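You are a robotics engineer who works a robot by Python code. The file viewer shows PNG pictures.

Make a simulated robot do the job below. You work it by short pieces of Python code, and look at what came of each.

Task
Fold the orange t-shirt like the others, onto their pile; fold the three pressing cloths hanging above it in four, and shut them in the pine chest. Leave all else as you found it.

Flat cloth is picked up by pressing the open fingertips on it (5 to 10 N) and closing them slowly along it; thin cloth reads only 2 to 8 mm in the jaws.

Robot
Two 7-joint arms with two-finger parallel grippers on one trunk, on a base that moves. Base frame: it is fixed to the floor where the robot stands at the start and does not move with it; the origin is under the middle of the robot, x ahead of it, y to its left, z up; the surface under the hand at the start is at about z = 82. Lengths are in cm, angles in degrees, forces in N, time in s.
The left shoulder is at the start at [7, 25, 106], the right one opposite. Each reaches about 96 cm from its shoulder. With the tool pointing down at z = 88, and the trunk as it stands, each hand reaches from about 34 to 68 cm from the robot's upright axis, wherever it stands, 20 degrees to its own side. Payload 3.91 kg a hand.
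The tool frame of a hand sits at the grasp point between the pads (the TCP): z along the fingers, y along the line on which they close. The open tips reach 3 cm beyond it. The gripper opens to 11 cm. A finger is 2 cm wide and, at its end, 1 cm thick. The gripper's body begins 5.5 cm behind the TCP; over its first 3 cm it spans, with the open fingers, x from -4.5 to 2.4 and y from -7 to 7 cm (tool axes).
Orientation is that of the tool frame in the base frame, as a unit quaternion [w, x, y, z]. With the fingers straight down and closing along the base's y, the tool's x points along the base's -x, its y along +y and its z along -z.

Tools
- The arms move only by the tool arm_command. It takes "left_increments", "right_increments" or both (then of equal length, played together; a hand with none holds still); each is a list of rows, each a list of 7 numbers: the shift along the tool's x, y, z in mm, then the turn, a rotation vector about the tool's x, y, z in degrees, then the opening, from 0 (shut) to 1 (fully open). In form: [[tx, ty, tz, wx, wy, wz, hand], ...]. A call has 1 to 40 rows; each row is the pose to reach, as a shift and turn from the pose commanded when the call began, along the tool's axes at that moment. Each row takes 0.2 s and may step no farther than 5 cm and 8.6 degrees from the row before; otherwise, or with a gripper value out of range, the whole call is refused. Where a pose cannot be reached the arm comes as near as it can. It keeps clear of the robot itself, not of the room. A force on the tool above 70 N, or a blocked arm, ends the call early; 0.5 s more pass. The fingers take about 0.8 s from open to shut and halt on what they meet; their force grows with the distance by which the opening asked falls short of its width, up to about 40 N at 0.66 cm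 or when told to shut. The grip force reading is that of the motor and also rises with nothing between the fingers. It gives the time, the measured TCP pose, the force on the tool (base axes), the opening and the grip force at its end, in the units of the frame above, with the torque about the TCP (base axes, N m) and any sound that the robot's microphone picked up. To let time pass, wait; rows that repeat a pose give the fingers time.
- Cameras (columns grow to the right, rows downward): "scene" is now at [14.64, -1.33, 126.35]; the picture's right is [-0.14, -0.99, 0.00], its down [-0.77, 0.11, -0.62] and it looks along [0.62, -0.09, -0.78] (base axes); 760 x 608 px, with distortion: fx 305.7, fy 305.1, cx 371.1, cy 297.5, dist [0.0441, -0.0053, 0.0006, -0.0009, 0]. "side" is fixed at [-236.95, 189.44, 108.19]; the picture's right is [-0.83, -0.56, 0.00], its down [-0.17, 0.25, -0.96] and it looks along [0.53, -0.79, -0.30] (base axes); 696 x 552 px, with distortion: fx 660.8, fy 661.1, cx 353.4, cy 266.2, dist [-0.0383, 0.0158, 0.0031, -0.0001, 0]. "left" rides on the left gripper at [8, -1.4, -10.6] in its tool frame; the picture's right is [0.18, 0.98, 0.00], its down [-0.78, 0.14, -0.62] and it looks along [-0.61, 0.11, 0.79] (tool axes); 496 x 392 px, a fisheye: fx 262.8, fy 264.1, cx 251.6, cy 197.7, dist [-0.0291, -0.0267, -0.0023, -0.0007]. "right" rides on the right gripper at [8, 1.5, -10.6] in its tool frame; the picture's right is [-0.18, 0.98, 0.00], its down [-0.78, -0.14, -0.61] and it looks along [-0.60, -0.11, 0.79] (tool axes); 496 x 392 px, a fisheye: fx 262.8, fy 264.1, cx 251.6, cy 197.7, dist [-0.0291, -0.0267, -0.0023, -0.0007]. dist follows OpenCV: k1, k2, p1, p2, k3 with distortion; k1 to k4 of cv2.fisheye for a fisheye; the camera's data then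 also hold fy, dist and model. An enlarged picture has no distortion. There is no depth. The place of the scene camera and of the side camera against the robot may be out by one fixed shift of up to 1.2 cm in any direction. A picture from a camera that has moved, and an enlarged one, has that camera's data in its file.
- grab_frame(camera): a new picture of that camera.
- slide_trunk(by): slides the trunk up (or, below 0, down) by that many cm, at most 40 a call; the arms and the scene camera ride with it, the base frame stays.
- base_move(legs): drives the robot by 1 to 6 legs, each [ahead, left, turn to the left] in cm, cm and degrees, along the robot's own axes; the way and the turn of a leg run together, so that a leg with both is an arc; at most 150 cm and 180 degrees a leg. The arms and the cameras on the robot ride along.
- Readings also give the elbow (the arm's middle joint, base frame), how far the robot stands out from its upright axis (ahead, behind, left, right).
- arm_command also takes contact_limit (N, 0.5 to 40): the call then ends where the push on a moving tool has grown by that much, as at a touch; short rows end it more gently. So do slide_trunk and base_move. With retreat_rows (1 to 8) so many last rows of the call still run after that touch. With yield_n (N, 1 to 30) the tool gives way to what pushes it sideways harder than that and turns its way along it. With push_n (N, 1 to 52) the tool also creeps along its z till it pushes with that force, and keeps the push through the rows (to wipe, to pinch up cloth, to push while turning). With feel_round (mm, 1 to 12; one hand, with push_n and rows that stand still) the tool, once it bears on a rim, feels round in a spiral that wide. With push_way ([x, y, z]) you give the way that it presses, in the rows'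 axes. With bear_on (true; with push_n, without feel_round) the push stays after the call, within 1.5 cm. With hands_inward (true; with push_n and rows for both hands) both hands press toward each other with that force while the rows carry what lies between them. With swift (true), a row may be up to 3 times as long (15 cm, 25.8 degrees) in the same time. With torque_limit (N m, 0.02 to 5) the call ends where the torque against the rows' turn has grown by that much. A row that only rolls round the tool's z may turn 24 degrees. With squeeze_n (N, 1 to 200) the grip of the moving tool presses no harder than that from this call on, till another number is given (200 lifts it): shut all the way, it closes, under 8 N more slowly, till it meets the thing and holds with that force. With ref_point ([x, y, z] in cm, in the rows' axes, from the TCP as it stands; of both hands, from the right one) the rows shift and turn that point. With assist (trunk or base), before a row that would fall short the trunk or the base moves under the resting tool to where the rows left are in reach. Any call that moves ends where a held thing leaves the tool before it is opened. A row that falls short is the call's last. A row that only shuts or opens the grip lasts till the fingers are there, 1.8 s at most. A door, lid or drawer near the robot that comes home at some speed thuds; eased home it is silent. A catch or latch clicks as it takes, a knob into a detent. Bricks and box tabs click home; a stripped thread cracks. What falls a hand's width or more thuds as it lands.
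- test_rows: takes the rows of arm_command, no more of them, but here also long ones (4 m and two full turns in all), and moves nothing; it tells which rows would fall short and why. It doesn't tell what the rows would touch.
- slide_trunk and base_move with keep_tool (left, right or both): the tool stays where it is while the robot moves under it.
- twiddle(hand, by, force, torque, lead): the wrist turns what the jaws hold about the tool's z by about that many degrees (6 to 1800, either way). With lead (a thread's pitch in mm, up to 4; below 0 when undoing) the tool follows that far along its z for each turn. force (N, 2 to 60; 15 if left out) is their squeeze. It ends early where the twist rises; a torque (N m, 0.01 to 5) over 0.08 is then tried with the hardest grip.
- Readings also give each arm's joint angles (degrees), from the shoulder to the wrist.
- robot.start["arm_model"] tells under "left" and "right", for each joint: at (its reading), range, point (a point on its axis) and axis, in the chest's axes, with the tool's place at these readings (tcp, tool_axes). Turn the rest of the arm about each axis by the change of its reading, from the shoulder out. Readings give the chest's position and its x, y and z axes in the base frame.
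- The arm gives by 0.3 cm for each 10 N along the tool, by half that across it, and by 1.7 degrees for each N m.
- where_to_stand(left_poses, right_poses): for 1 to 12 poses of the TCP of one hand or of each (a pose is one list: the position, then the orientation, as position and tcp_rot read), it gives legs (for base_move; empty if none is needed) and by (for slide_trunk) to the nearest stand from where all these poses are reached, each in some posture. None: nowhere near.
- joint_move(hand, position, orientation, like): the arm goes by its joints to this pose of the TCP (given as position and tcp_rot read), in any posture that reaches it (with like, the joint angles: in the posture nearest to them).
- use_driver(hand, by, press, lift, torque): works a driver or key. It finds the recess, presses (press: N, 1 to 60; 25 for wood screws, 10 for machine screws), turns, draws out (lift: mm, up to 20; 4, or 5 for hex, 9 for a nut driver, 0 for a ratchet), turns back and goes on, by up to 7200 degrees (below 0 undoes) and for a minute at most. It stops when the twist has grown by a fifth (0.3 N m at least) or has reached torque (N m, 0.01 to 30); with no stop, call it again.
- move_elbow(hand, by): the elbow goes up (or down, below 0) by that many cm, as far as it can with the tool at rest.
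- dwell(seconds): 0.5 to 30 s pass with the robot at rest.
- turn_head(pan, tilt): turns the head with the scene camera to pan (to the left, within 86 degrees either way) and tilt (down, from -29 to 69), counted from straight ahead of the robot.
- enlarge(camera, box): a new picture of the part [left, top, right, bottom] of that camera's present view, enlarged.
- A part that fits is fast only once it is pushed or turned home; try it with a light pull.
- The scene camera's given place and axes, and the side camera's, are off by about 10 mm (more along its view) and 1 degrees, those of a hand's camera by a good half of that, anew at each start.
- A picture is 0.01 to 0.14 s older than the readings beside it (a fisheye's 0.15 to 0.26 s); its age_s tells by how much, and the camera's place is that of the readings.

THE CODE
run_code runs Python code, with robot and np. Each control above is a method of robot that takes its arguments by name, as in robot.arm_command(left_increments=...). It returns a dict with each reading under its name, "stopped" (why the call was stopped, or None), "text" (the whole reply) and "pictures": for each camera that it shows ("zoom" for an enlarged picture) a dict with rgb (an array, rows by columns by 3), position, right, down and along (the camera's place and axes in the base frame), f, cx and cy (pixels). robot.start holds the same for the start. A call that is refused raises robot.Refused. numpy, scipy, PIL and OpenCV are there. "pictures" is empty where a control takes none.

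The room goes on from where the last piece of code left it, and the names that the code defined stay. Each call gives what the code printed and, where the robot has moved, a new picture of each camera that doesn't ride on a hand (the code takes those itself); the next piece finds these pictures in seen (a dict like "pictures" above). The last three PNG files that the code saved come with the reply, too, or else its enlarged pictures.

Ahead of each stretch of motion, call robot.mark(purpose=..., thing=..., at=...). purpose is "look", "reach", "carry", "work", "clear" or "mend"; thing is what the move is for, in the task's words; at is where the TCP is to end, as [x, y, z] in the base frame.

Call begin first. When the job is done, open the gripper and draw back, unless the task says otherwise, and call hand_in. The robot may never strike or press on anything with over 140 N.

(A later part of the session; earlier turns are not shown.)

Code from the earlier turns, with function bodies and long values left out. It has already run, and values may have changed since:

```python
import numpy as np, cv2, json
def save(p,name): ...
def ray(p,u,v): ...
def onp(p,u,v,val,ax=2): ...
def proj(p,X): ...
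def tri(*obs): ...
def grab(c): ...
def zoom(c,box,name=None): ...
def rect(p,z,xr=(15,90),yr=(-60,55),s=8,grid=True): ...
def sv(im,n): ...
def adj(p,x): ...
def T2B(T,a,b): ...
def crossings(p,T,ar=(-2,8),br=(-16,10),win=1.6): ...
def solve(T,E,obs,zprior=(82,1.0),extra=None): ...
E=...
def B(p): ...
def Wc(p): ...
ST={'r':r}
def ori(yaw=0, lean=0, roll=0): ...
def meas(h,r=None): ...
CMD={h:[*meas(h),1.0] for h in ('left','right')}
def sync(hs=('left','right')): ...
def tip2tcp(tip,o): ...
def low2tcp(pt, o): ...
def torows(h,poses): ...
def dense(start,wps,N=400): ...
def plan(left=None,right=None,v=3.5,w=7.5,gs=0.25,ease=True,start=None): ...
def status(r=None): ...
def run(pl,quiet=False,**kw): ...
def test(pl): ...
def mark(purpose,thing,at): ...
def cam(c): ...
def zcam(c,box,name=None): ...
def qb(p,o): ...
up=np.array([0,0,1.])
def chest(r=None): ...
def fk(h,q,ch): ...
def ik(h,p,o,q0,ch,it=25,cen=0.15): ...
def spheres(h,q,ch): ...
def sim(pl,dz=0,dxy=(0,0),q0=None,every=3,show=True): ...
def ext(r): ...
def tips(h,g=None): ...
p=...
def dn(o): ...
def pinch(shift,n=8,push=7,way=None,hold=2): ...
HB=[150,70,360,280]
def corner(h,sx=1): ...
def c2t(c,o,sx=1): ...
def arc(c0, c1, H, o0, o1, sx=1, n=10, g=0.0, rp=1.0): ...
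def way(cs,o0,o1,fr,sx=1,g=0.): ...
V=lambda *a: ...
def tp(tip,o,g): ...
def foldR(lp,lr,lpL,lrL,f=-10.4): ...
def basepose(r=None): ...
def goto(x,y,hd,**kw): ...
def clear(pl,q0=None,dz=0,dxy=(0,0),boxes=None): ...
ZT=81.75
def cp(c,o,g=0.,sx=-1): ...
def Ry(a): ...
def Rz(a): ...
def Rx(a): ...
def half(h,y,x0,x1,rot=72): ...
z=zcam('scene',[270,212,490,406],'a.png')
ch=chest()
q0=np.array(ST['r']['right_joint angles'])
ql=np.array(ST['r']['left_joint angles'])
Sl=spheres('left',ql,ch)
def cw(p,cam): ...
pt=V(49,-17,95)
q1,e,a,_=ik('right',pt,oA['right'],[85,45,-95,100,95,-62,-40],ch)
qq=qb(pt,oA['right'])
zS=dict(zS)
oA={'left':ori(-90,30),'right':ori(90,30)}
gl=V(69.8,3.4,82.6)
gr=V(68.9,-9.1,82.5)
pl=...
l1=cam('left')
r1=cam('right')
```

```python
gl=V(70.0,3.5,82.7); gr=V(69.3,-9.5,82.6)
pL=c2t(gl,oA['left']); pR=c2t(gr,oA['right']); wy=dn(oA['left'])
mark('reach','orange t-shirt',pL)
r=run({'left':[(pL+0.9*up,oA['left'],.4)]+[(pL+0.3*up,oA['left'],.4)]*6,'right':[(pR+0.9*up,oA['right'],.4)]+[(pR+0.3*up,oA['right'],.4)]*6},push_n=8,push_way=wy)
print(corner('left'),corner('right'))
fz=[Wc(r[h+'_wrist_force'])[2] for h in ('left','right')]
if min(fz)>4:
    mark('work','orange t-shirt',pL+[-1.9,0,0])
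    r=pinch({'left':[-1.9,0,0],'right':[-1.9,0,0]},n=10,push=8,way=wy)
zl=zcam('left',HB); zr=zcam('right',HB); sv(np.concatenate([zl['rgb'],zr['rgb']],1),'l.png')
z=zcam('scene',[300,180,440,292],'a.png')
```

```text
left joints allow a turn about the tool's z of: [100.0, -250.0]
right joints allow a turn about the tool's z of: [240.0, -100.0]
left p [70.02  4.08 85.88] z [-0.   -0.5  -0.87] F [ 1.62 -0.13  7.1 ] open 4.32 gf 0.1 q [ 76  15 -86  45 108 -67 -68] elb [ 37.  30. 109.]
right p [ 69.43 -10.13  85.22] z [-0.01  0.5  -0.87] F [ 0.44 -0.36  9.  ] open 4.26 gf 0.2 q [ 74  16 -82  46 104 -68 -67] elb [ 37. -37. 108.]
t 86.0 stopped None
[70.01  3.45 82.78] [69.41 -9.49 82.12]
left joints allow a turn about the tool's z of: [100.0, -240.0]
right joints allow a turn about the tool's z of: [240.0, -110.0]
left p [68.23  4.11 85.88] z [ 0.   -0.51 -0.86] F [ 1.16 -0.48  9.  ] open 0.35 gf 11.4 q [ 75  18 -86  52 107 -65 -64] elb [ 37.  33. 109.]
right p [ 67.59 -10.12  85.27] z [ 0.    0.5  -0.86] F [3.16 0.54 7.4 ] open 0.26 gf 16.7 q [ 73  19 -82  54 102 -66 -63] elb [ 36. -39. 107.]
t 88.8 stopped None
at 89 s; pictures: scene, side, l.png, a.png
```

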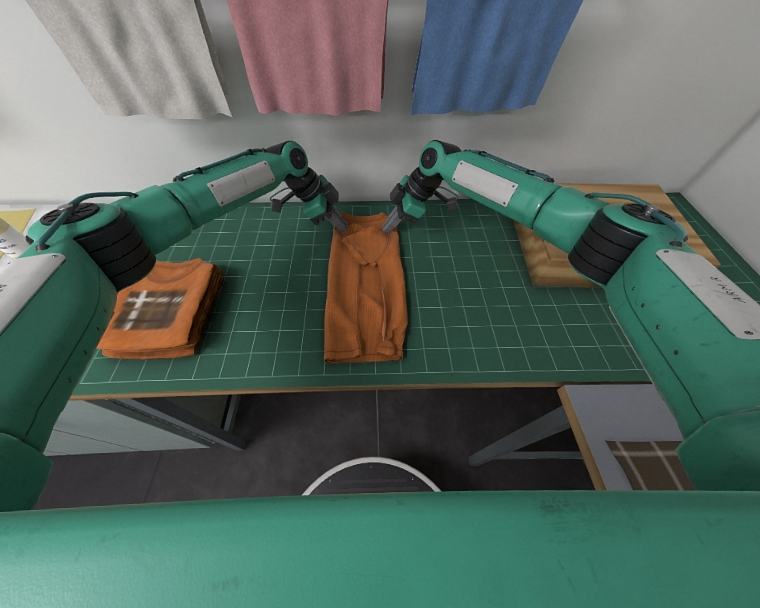

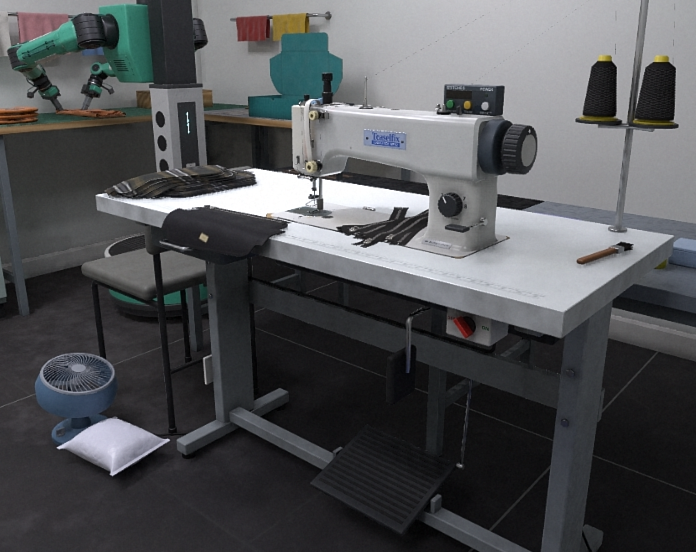

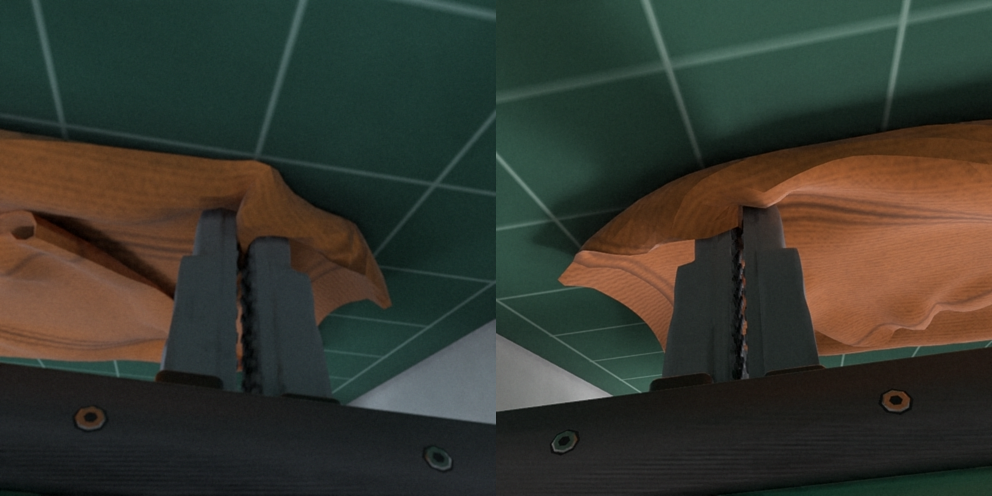

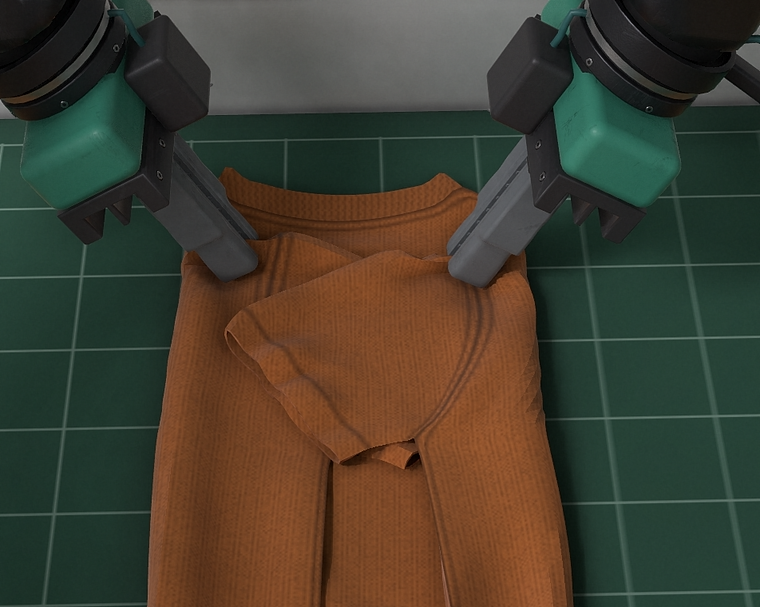

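```python
YL,YR=3.45,-9.5
def hp(h,x,z_,a,dy=0,g=0.):
    y=(YL+dy) if h=='left' else (YR-dy); dx=0 if h=='left' else -0.55; dz=0 if h=='left' else -0.4
    return cp([x+dx,y,z_+dz],Ry(-a)*oA[h],g,1)
P1=[(66.5,86.3,12,0.3),(60.5,91.8,30,0.6),(53,94.6,46,0.6)]
pl=plan(left=[hp('left',*p) for p in P1],right=[hp('right',*p) for p in P1],v=2.2,w=6)
test(pl); q=sim(pl,show=False)
mark('work','orange t-shirt',hp('left',36.5,86,62)[0])
run(pl)
zl=cam('left'); zr=cam('right'); sv(np.concatenate([zl['rgb'],zr['rgb']],1),'l.png')
z=zcam('scene',[250,180,490,385],'a.png'); zs_=zoom('side',[20,40,160,150],'b.png')
```

```text
12 every row is in reach
{'err': 0.0, 'gap': 9.9, 'table': 6.2, 'xmax': 70.4}
left joints allow a turn about the tool's z of: [230.0, -260.0]
right joints allow a turn about the tool's z of: [250.0, -230.0]
left p [50.65  4.54 96.41] z [ 0.62 -0.49 -0.61] F [-0.   -0.91 -0.2 ] open 0.35 gf 11.1 q [ 76  46 -91 121  35 -48  -9] elb [ 28.  49. 111.]
right p [ 50.14 -10.66  96.01] z [ 0.62  0.5  -0.6 ] F [ 0.61 -0.04 -0.3 ] open 0.23 gf 16.0 q [ 70  46 -85 122  34 -50 -13] elb [ 27. -55. 109.]
t 91.8 stopped None
at 93 s; pictures: scene, side, l.png, a.png, b.png
```

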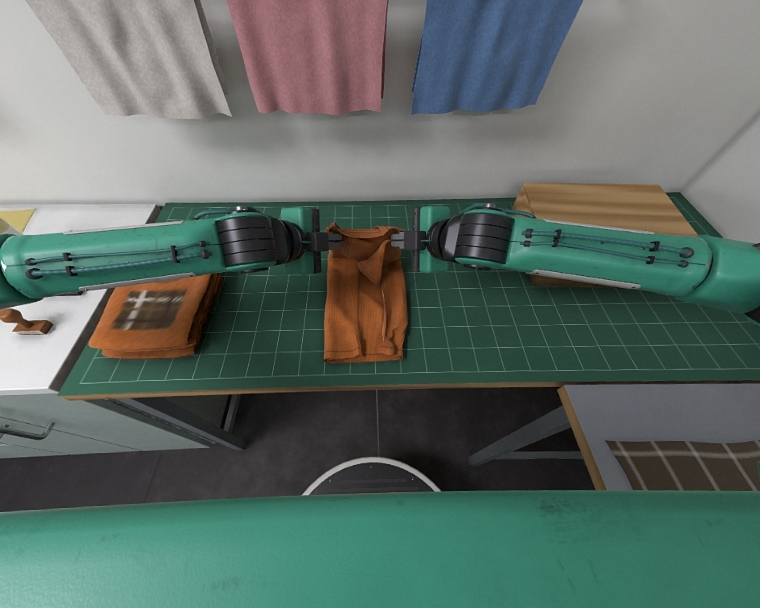

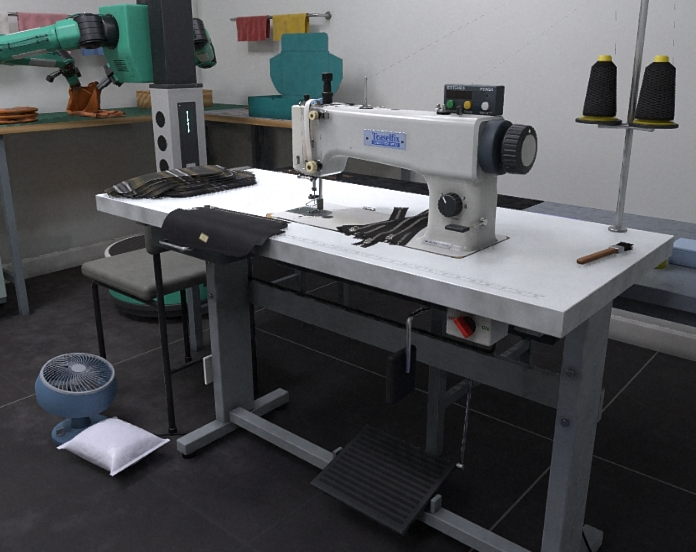

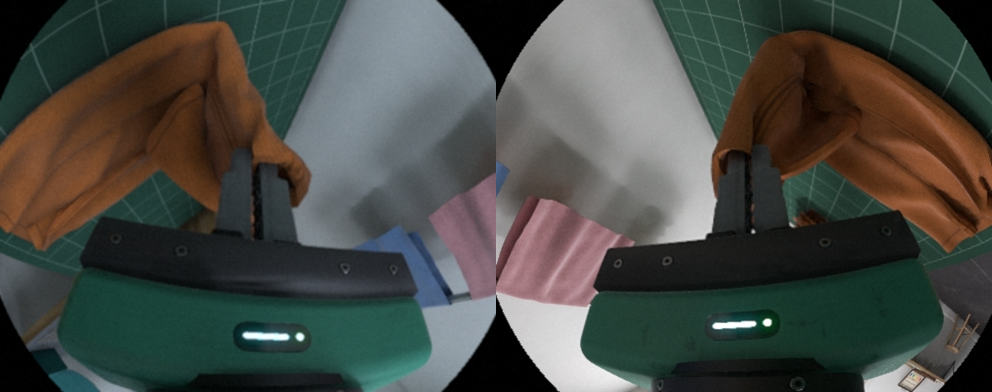

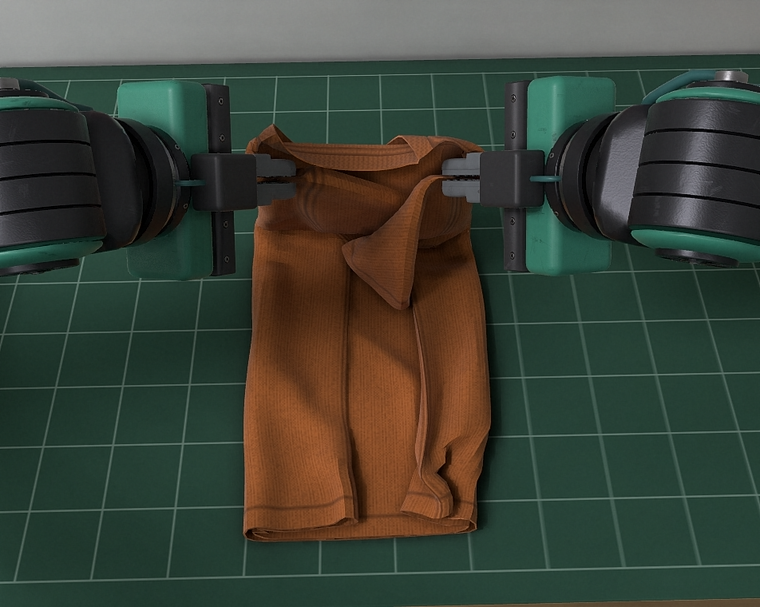

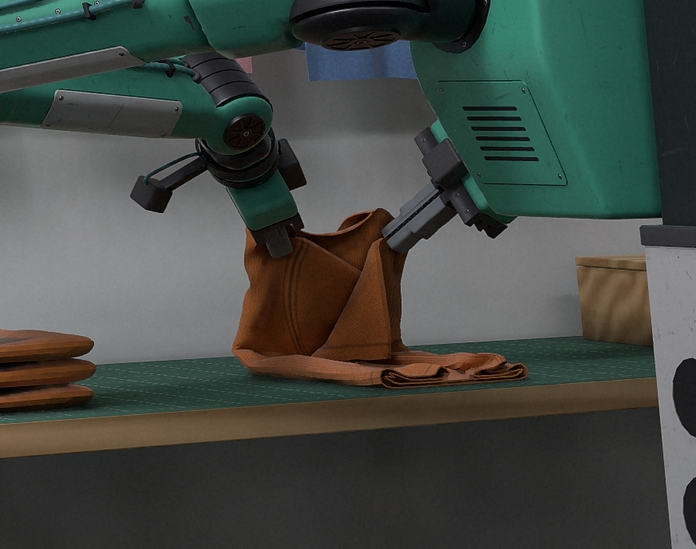

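```python
P2=[(45.5,93,56,0.5),(40,89.5,62,0.2),(37.2,86.4,62,0)]
pl=plan(left=[hp('left',*p) for p in P2],right=[hp('right',*p) for p in P2],v=2.0,w=6)
test(pl); q=sim(pl,show=False)
run(pl)
zl=cam('left'); zr=cam('right'); sv(np.concatenate([zl['rgb'],zr['rgb']],1),'l.png')
z=zcam('scene',[270,240,470,400],'a.png'); zs_=zoom('side',[30,60,160,150],'b.png')
```

```text
12 every row is in reach
{'err': 0.0, 'gap': 9.7, 'table': 1.7, 'xmax': 51.2}
left joints allow a turn about the tool's z of: [220.0, -280.0]
right joints allow a turn about the tool's z of: [280.0, -220.0]
left p [34.29  3.99 87.51] z [ 0.76 -0.49 -0.41] F [-0.12 -0.72 -0.2 ] open 0.35 gf 10.6 q [ 48  48 -97 137 -22 -62   5] elb [20. 50. 99.]
right p [ 33.79 -10.05  87.07] z [ 0.76  0.49 -0.41] F [ 0.73 -0.22 -0.2 ] open 0.23 gf 16.8 q [ 41  48 -91 137 -22 -60   1] elb [ 18. -56.  97.]
t 97.1 stopped None
at 97 s; pictures: scene, side, l.png, a.png, b.png
```

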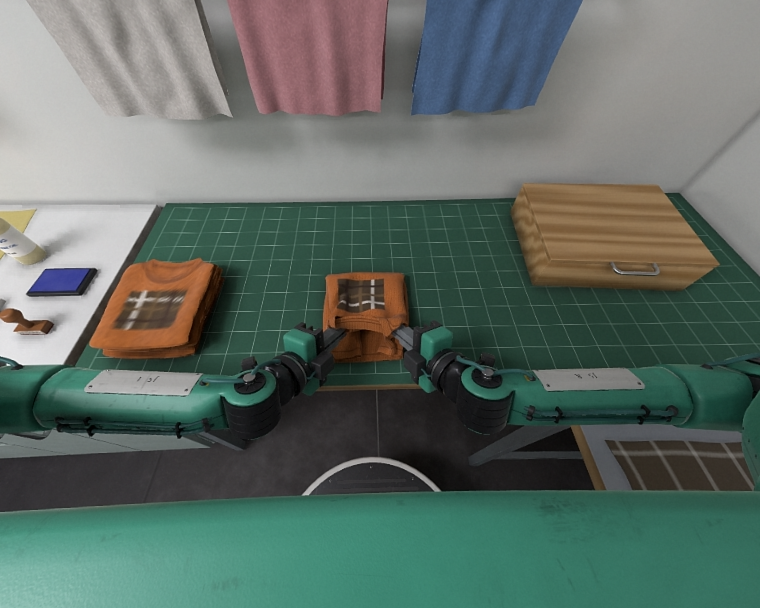

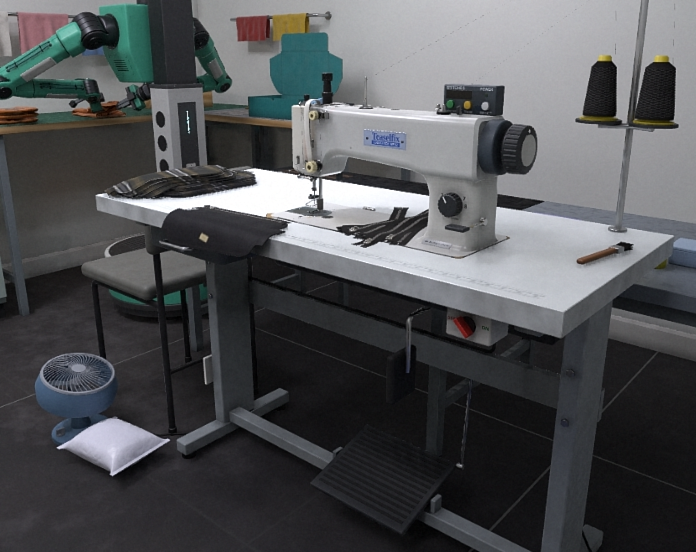

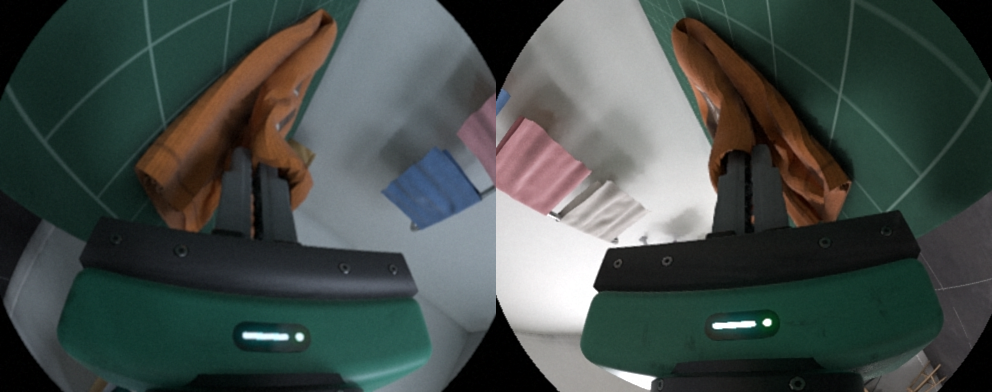

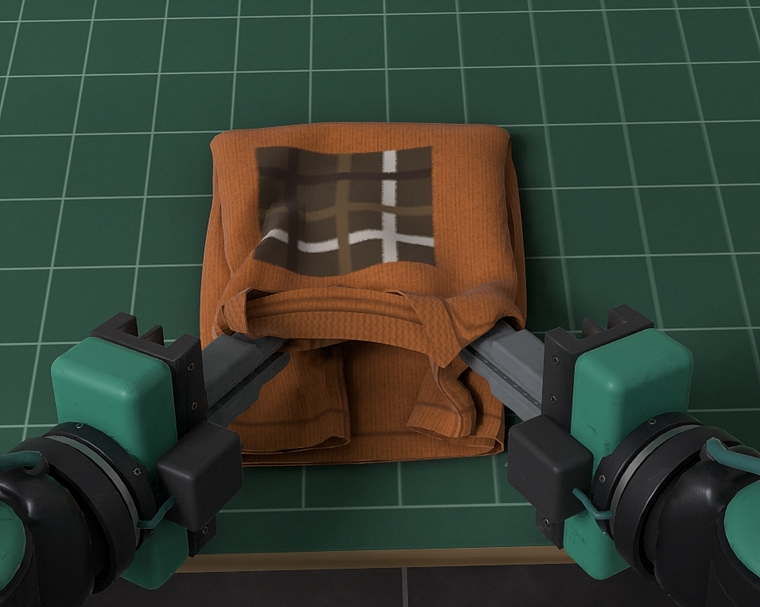

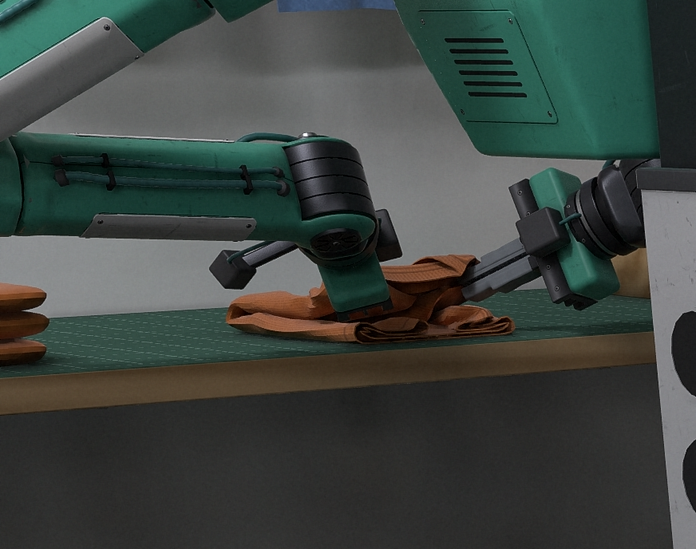

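```python
print('fold',onp(z,213,133,ZT+2),onp(z,508,128,ZT+2),onp(z,360,122,ZT+2),'print',onp(z,257,147,ZT+2.4),onp(z,433,147,ZT+2.4),'hem',onp(z,260,465,ZT+.2),onp(z,503,452,ZT+.3))
print(tri((z,213,137),(zl,330,14)),tri((z,509,133),(zr,678-496,22)))
print('collar R',onp(z,441,370,88),'collar L',onp(z,240,335,88))
```

```text
fold [50.94  6.52 83.75] [ 50.86 -11.55  83.75] [51.57 -2.49 83.75] print [49.47  3.73 84.15] [49.19 -6.86 84.15] hem [30.08  3.03 81.95] [30.44 -9.72 82.05]
(array([51.09,  6.84, 83.53]), [0.36, 0.36]) (array([ 51.09, -11.77,  83.09]), [0.11, 0.11])
collar R [32.28 -6.33 88.  ] collar L [34.49  3.65 88.  ]
at 97 s; pictures: none, as the robot has not moved
```

```python
pl=plan(left=[hp('left',34.8,85.7,62,0.3)],right=[hp('right',35.0,85.7,62,0.3)],v=1.0,ease=False)
pl2=plan(left=[hp('left',34.4,85.9,62,0.4,.16),hp('left',29.5,85.6,60,3.0,.16),hp('left',28,88,52,6,.16)],right=[hp('right',34.6,85.9,62,0.4,.16),hp('right',29.7,85.6,60,3.0,.16),hp('right',28,88,52,6,.16)],v=1.5,gs=0.06,ease=False,start={h:pl[h][-1] for h in pl})
test({h:pl[h]+pl2[h] for h in pl})
run(pl,quiet=True)
mark('clear','orange t-shirt',pl2['left'][-1][0])
run(pl2)
z=zcam('scene',[270,240,470,400],'a.png'); zs_=zoom('side',[30,60,160,150],'b.png')
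sv(rect(z,ZT+2,xr=(22,58),yr=(-22,16),s=18),'c.png')
```

```text
13 left hand would fall short: row 10, 11, 12, 13 (row 10: joint 4 at its end (1 is at the shoulder); short by 1.3 cm and 1.0 degrees; the last pose is in reach with the trunk moved by 10.0 cm; with assist the robot looks for a place from which the rows are in reach)
right hand would fall short: row 10, 11, 12, 13 (row 10: joint 4 at its end (1 is at the shoulder); short by 1.0 cm and 1.0 degrees; the last pose is in reach with the trunk moved by 10.0 cm; with assist the robot looks for a place from which the rows are in reach)
left joints allow a turn about the tool's z of: [220.0, -280.0]
right joints allow a turn about the tool's z of: [280.0, -210.0]
left hand out of reach, approached as far as the arm can: row 7 (row 7: joint 4 at its end (1 is at the shoulder); short by 1.3 cm and 1.0 degrees)
right hand out of reach, approached as far as the arm can: row 7 (row 7: joint 4 at its end (1 is at the shoulder); short by 1.0 cm and 1.0 degrees)
left joints allow a turn about the tool's z of: [210.0, -280.0]
right joints allow a turn about the tool's z of: [280.0, -210.0]
OFF left 5.22341547203205 8.151068128260034
OFF right 5.059275180623029 7.958502926947186
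left p [27.4   6.38 86.72] z [ 0.75 -0.5  -0.43] F [-0.   -0.91  0.3 ] open 1.74 gf 0.2 q [  40   52 -101  144  -32  -64    6] elb [16. 53. 98.]
right p [ 26.89 -12.64  86.37] z [ 0.75  0.5  -0.44] F [ 0.62 -0.14 -0.3 ] open 1.74 gf 0.0 q [ 34  54 -96 144 -32 -62   3] elb [ 13. -59.  98.]
t 99.9 stopped None
at 100 s; pictures: scene, side, a.png, b.png, c.png
```

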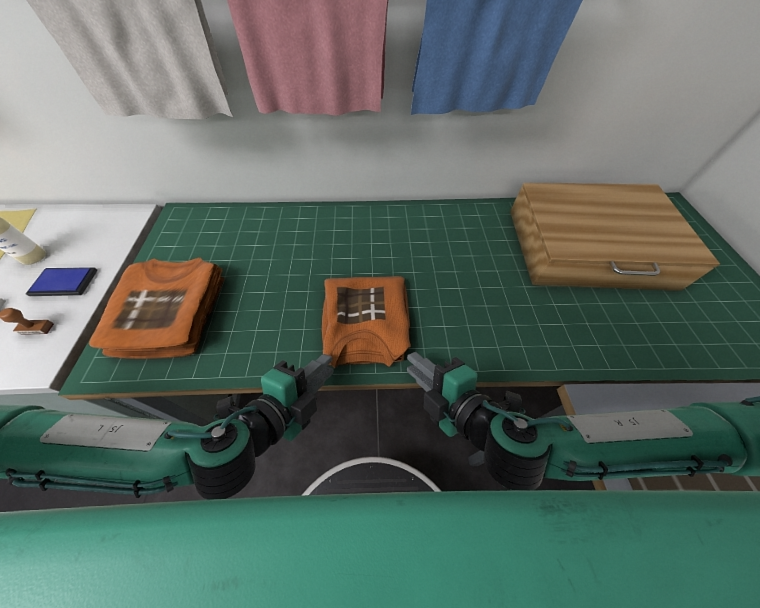

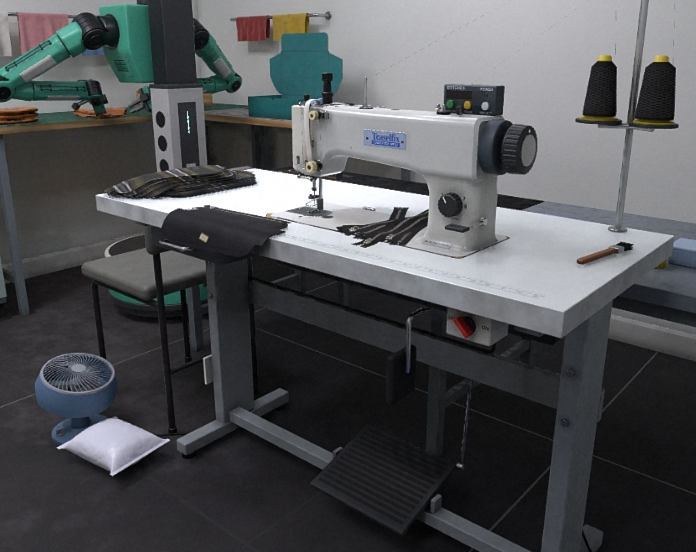

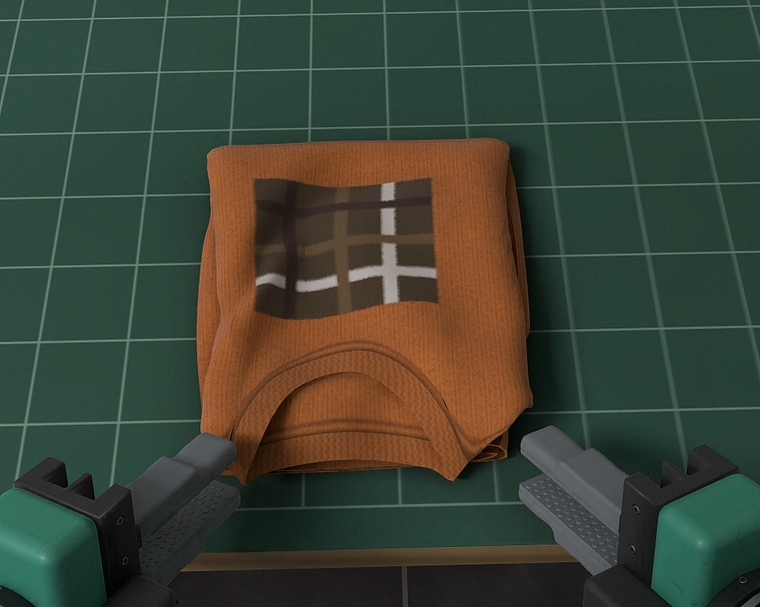

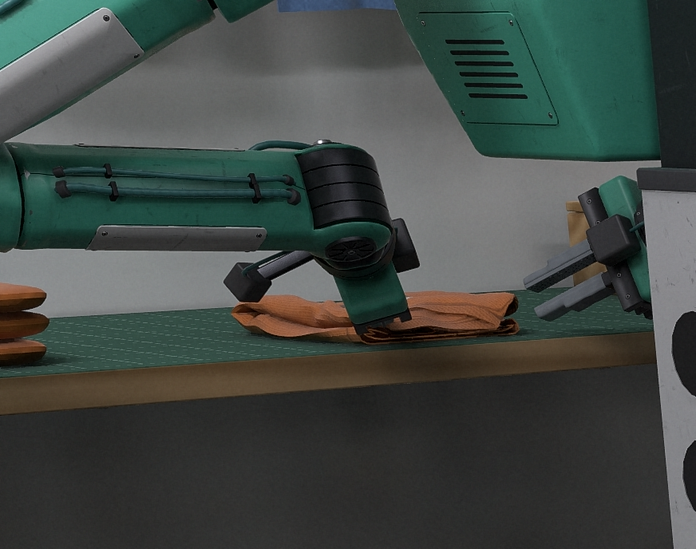

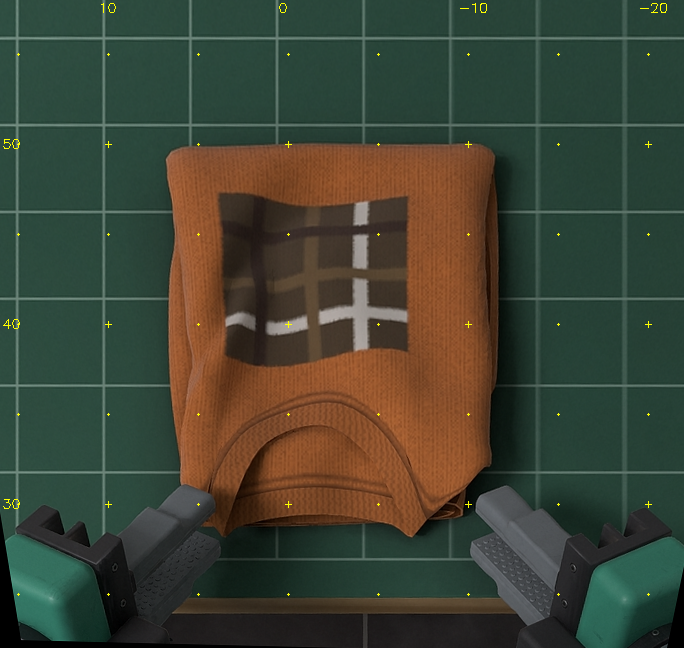

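```python
sync()
def ok(pl):
    n=len(next(iter(pl.values()))); idx=np.unique(np.linspace(0,n-1,min(n,40)).round().astype(int))
    t=robot.test_rows(**{h+'_increments':torows(h,[ps[i] for i in idx]) for h,ps in pl.items()})['text']
    if 'every row is in reach' not in t: raise Exception(t)
def go(pl,mingap=1.5,quiet=False,**kw):
    ok(pl)
    import io,contextlib
    b=io.StringIO()
    with contextlib.redirect_stdout(b): sim(pl,show=False)
    w=eval(b.getvalue()); print(w)
    if w['gap']<mingap: raise Exception('arms near')
    return run(pl,quiet=quiet,**kw)
o0=ori(0,0)
wl=[(V(32,8,91),Ry(-45)*ori(-80,25),.4),(V(38,4,93),Ry(-12)*ori(-40,10),.8),tp([39.6,-2.5,87.5],o0,1.),tp([39.6,-2.5,85.3],o0,1.)]
wr=[(V(32,-16,90),Ry(-48)*oA['right'],.25),(V(38,-23,93),Ry(-25)*oA['right'],.35),(V(42,-28,94),Ry(-10)*oA['right'],.4),(V(43,-29,94),Ry(-10)*oA['right'],.4)]
pl=plan(left=wl,right=wr); clear(pl)
mark('reach','orange t-shirt',tip2tcp([39.6,-2.5,83],o0))
go(pl,quiet=True)
p,o,g=CMD['left']
r=run({'left':[(p-1.0*up,o,g)]*8},push_n=4)
zl=cam('left'); save(zl,'l.png')
```

```text
{('left', 'pile'): (7.5, 'row', 7, 'sph', 5), ('right', 'chest'): (6.5, 'row', 18, 'sph', 18)}
Traceback (most recent call last):
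  File "code45", line 20, in <module>
    go(pl,quiet=True)
    ~~^^^^^^^^^^^^^^^
  File "code45", line 8, in go
    ok(pl)
    ~~^^^^
  File "code45", line 6, in ok
    if 'every row is in reach' not in t: raise Exception(t)
                                         ^^^^^^^^^^^^^^^^^^
Exception: left hand would fall short: row 1, 2, 3, 4, 5, 6, 7, 8, 9 (row 1: joint 4 at its end (1 is at the shoulder); short by 1.0 cm and 2.0 degrees; another posture of the arm reaches the last pose; with assist the robot looks for a place from which the rows are in reach)
right hand would fall short: row 1, 2, 3, 4, 5, 6, 7, 8, 9 (row 1: joint 4 at its end (1 is at the shoulder); short by 0.6 cm and 1.0 degrees; another posture of the arm reaches the last pose; with assist the robot looks for a place from which the rows are in reach)
at 100 s; pictures: scene, side
```

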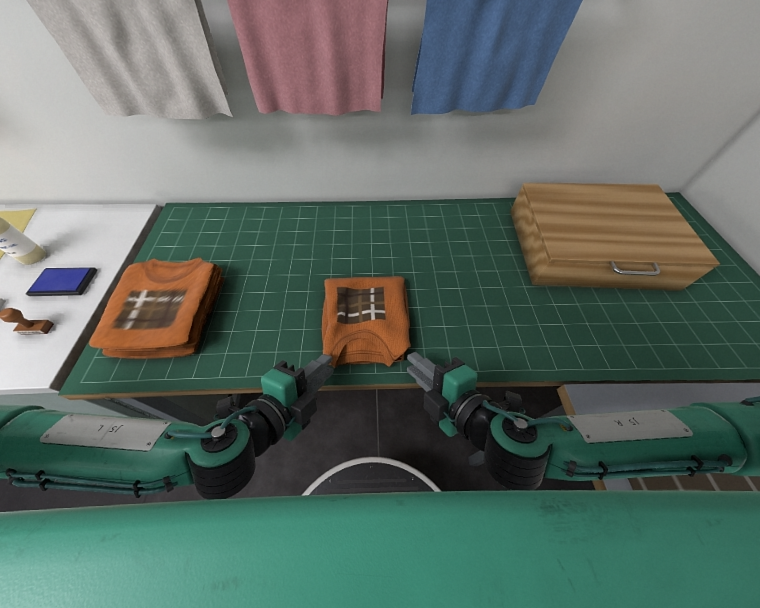

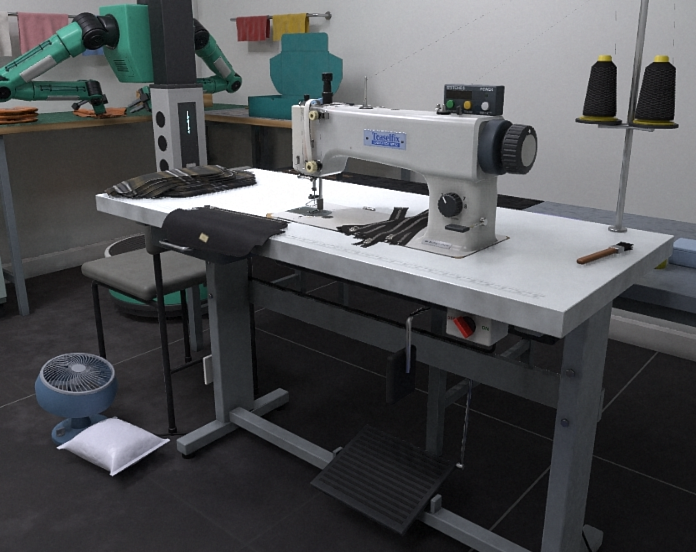

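```python
wl=[(V(31.5,8,89),Ry(-66)*ori(-90,26),.2),(V(38.5,6,92),Ry(-45)*ori(-80,22),.5),(V(41,1.5,93),Ry(-15)*ori(-40,10),.85),tp([39.6,-2.5,87.5],o0,1.),tp([39.6,-2.5,85.6],o0,1.)]
wr=[(V(31.5,-14.5,89),Ry(-66)*ori(90,26),.2),(V(38.5,-17,92),Ry(-45)*ori(90,26),.3),(V(42,-24,94),Ry(-25)*oA['right'],.35),(V(43,-27,94),Ry(-15)*oA['right'],.4),(V(43,-27.5,94),Ry(-15)*oA['right'],.4)]
pl=plan(left=wl,right=wr); clear(pl)
go(pl,quiet=True)
p,o,g=CMD['left']
r=run({'left':[(p-1.0*up,o,g)]*8},push_n=4)
zl=cam('left'); save(zl,'l.png')
```

```text
{('left', 'pile'): (6.2, 'row', 9, 'sph', 5), ('right', 'chest'): (6.7, 'row', 20, 'sph', 18)}
{'err': 0.5, 'gap': 15.3, 'table': 1.0, 'xmax': 44.6}
left joints allow a turn about the tool's z of: [260.0, -90.0]
right joints allow a turn about the tool's z of: [210.0, -120.0]
left joints allow a turn about the tool's z of: [260.0, -100.0]
left p [39.55 -2.56 86.71] z [-0.    0.01 -1.  ] F [ 0.34 -0.37  1.7 ] open 10.99 gf 0.1 q [ 62  20 -79 108  65 -99  84] elb [ 33.  34. 101.]
right p [ 43.01 -27.61  93.97] z [ 0.23  0.5  -0.83] F [0.78 0.18 0.2 ] open 4.23 gf 0.1 q [ 75  70 -87 122  89 -51 -46] elb [ 14. -65. 115.]
t 107.0 stopped None
at 107 s; pictures: scene, side, l.png
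```

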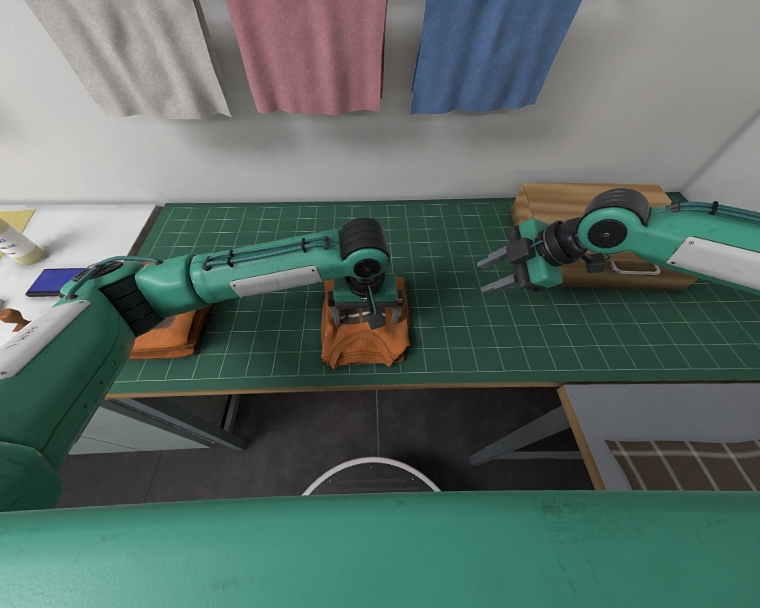

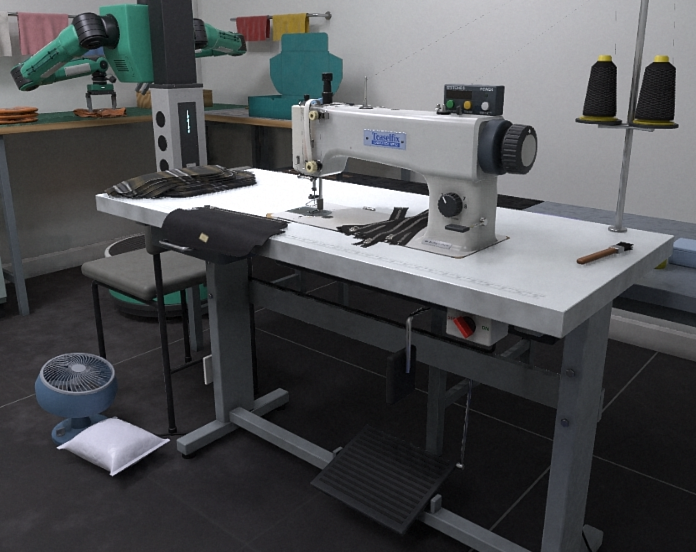

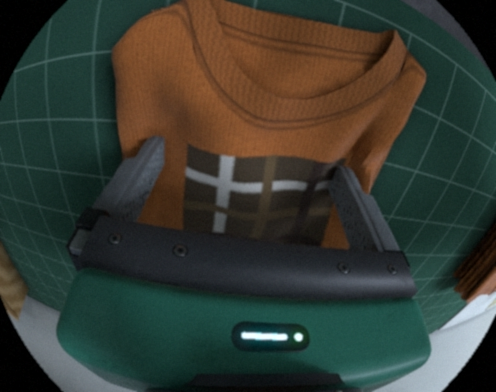

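```python
p,o,g=CMD['left']
rows=[(p,o,g)]*3+[(p+V(2.0,1.0,0)*s,Rz(-40*s)*o,g) for s in (0.06,0.18,0.34,0.5,0.67,0.84,1.0)]
mark('work','orange t-shirt',p+V(4,6,0))
r=run({'left':rows},push_n=4)
zl=cam('left'); save(zl,'l.png')
z=zcam('scene',[270,240,470,400],'a.png')
```

```text
left joints allow a turn about the tool's z of: [220.0, -140.0]
left p [41.6  -1.57 86.48] z [ 0.  0. -1.] F [ 0.05 -1.4   3.9 ] open 10.99 gf 0.1 q [ 66  21 -82 106  68 -94  42] elb [ 34.  35. 104.]
right p [ 42.99 -27.61  93.98] z [ 0.23  0.5  -0.83] F [0.67 0.27 0.2 ] open 4.23 gf 0.1 q [ 75  70 -87 122  89 -51 -46] elb [ 14. -65. 115.]
t 109.5 stopped None
at 110 s; pictures: scene, side, l.png, a.png
```

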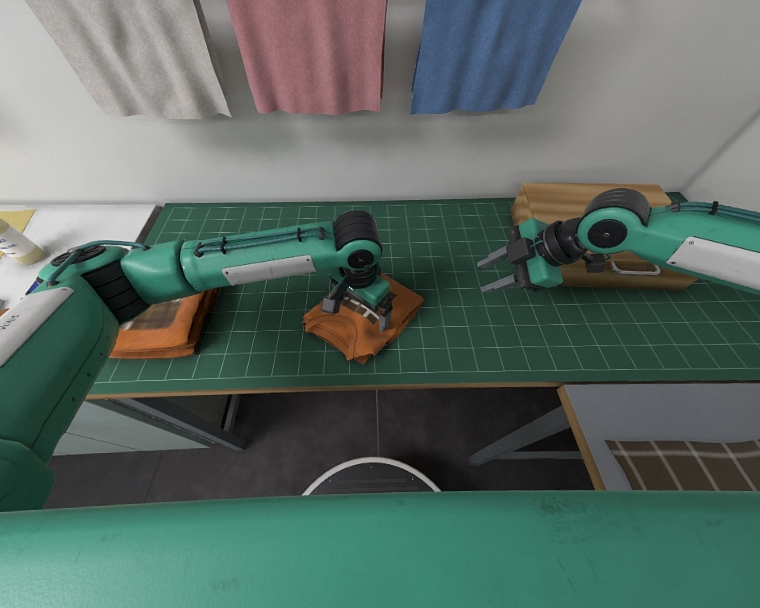

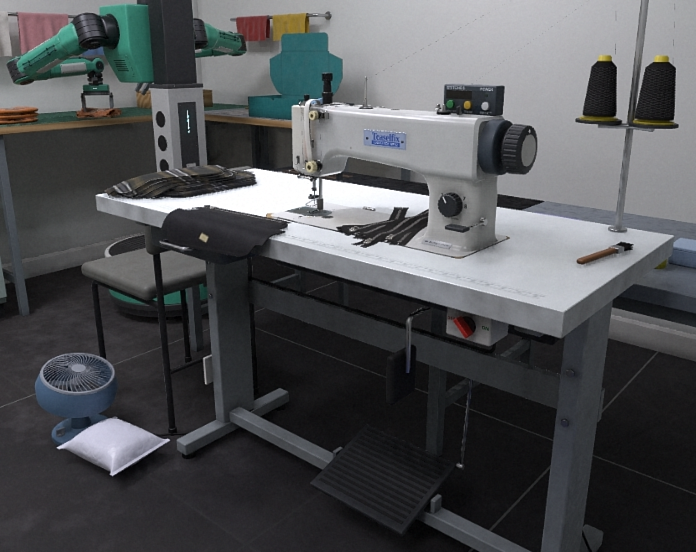

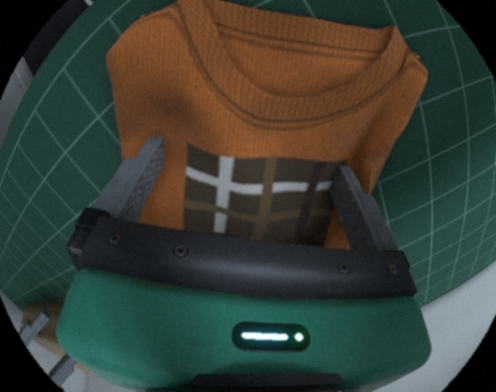

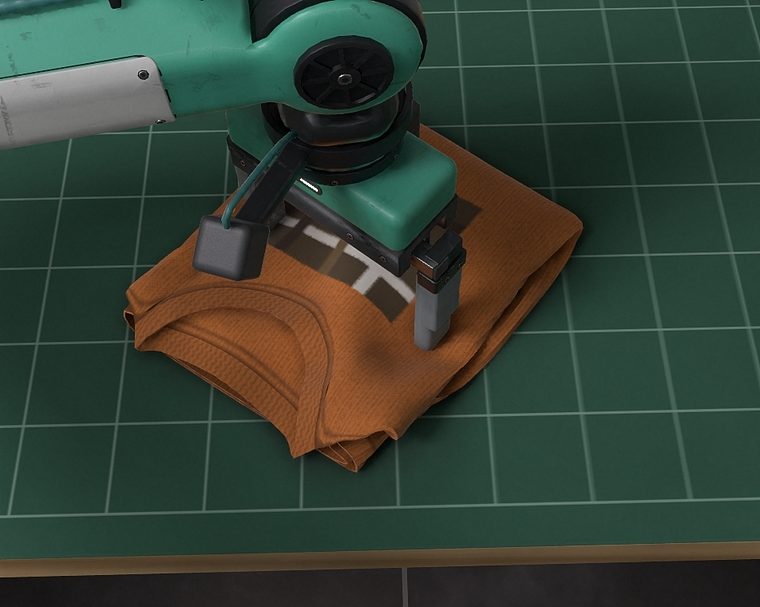

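```python
p,o,g=CMD['left']; zz=p[2]
wl=[(V(42.5,3,zz),ori(-85),1.),(V(42.5,8.5,zz),ori(-135),1.),(V(39.5,12.5,zz),ori(-180),1.),(V(29.8,13,zz),ori(-180),1.)]
pl=plan(left=wl,v=2.2,w=7.5); ok(pl); print(len(pl['left'])); clear(pl)
mark('work','orange t-shirt',wl[-1][0])
r=run(pl,push_n=4)
zl=cam('left'); save(zl,'l.png')
z=zcam('scene',[180,260,380,420],'a.png'); zs_=zoom('side',[0,60,130,150],'b.png')
```

```text
26
{}
left joints allow a turn about the tool's z of: [80.0, -280.0]
left p [29.93 13.03 86.31] z [ 0.01  0.01 -1.  ] F [ 2.05 -0.39  4.3 ] open 10.99 gf 0.0 q [ 72  46 -96 134  68 -86 -91] elb [ 27.  50. 109.]
right p [ 43.   -27.57  93.99] z [ 0.23  0.5  -0.83] F [0.8  0.08 0.2 ] open 4.23 gf 0.1 q [ 75  70 -87 122  89 -51 -46] elb [ 14. -65. 115.]
t 115.1 stopped None
at 116 s; pictures: scene, side, l.png, a.png, b.png
```

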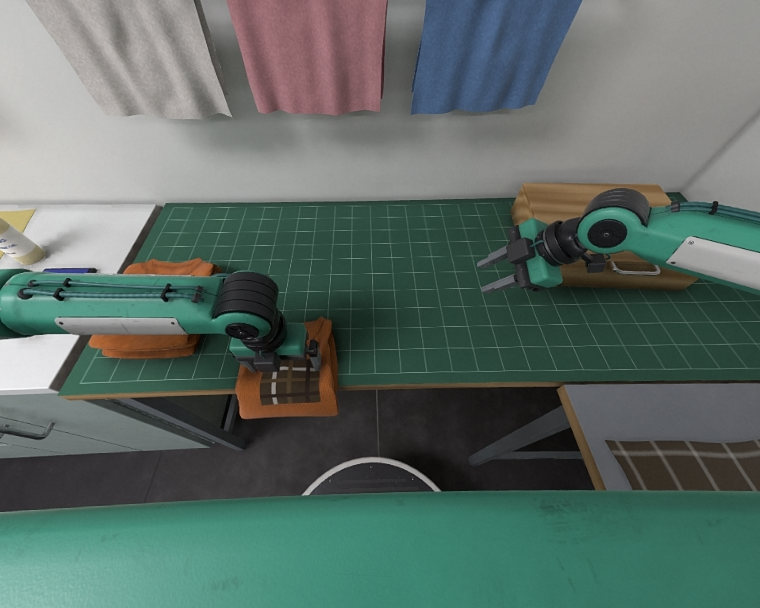

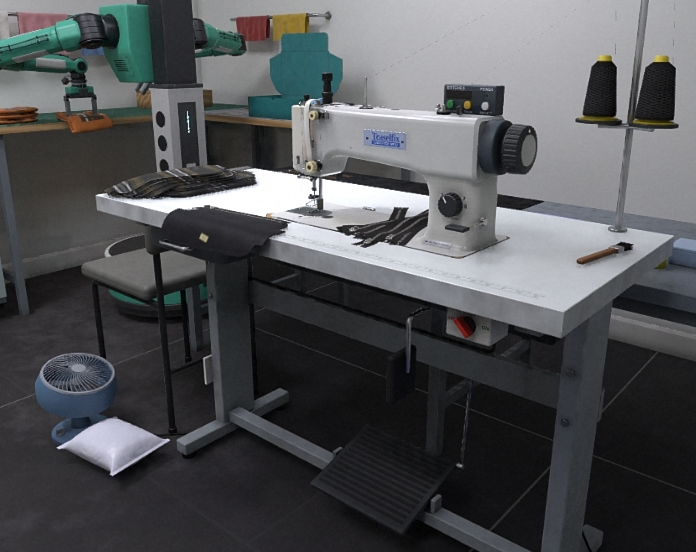

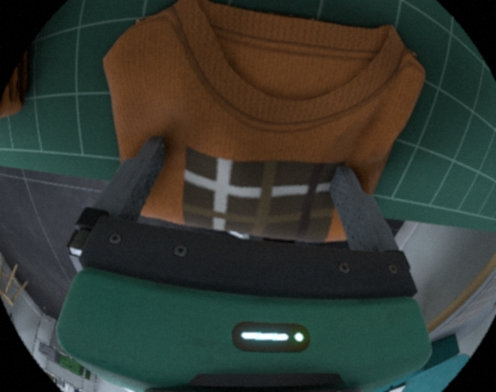

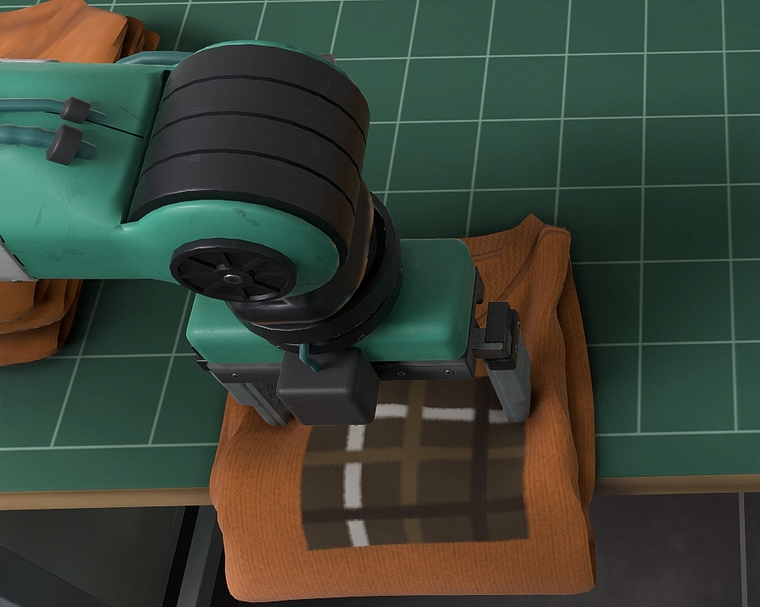

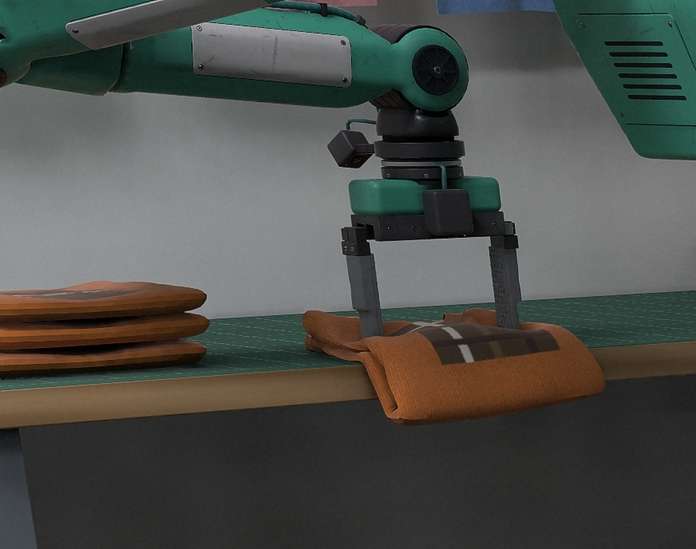

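```python
p,o,g=CMD['left']
mark('work','orange t-shirt',p+V(2.5,0,0))
r=run({'left':[(p+V(2.5*s,0,0),o,g) for s in (.2,.5,.8,1,1)]},push_n=4)
z=zcam('scene',[180,260,380,420],'a.png'); zs_=zoom('side',[0,60,130,150],'b.png')
```

```text
left joints allow a turn about the tool's z of: [80.0, -280.0]
left p [32.21 13.02 86.34] z [-0.    0.01 -1.  ] F [-1.59 -0.17  3.7 ] open 10.99 gf 0.1 q [ 73  46 -95 130  70 -85 -95] elb [ 27.  50. 110.]
right p [ 43.   -27.57  93.99] z [ 0.23  0.5  -0.83] F [0.7  0.07 0.3 ] open 4.23 gf 0.2 q [ 75  70 -87 122  89 -51 -46] elb [ 14. -65. 115.]
t 117.1 stopped None
at 117 s; pictures: scene, side, a.png, b.png
```

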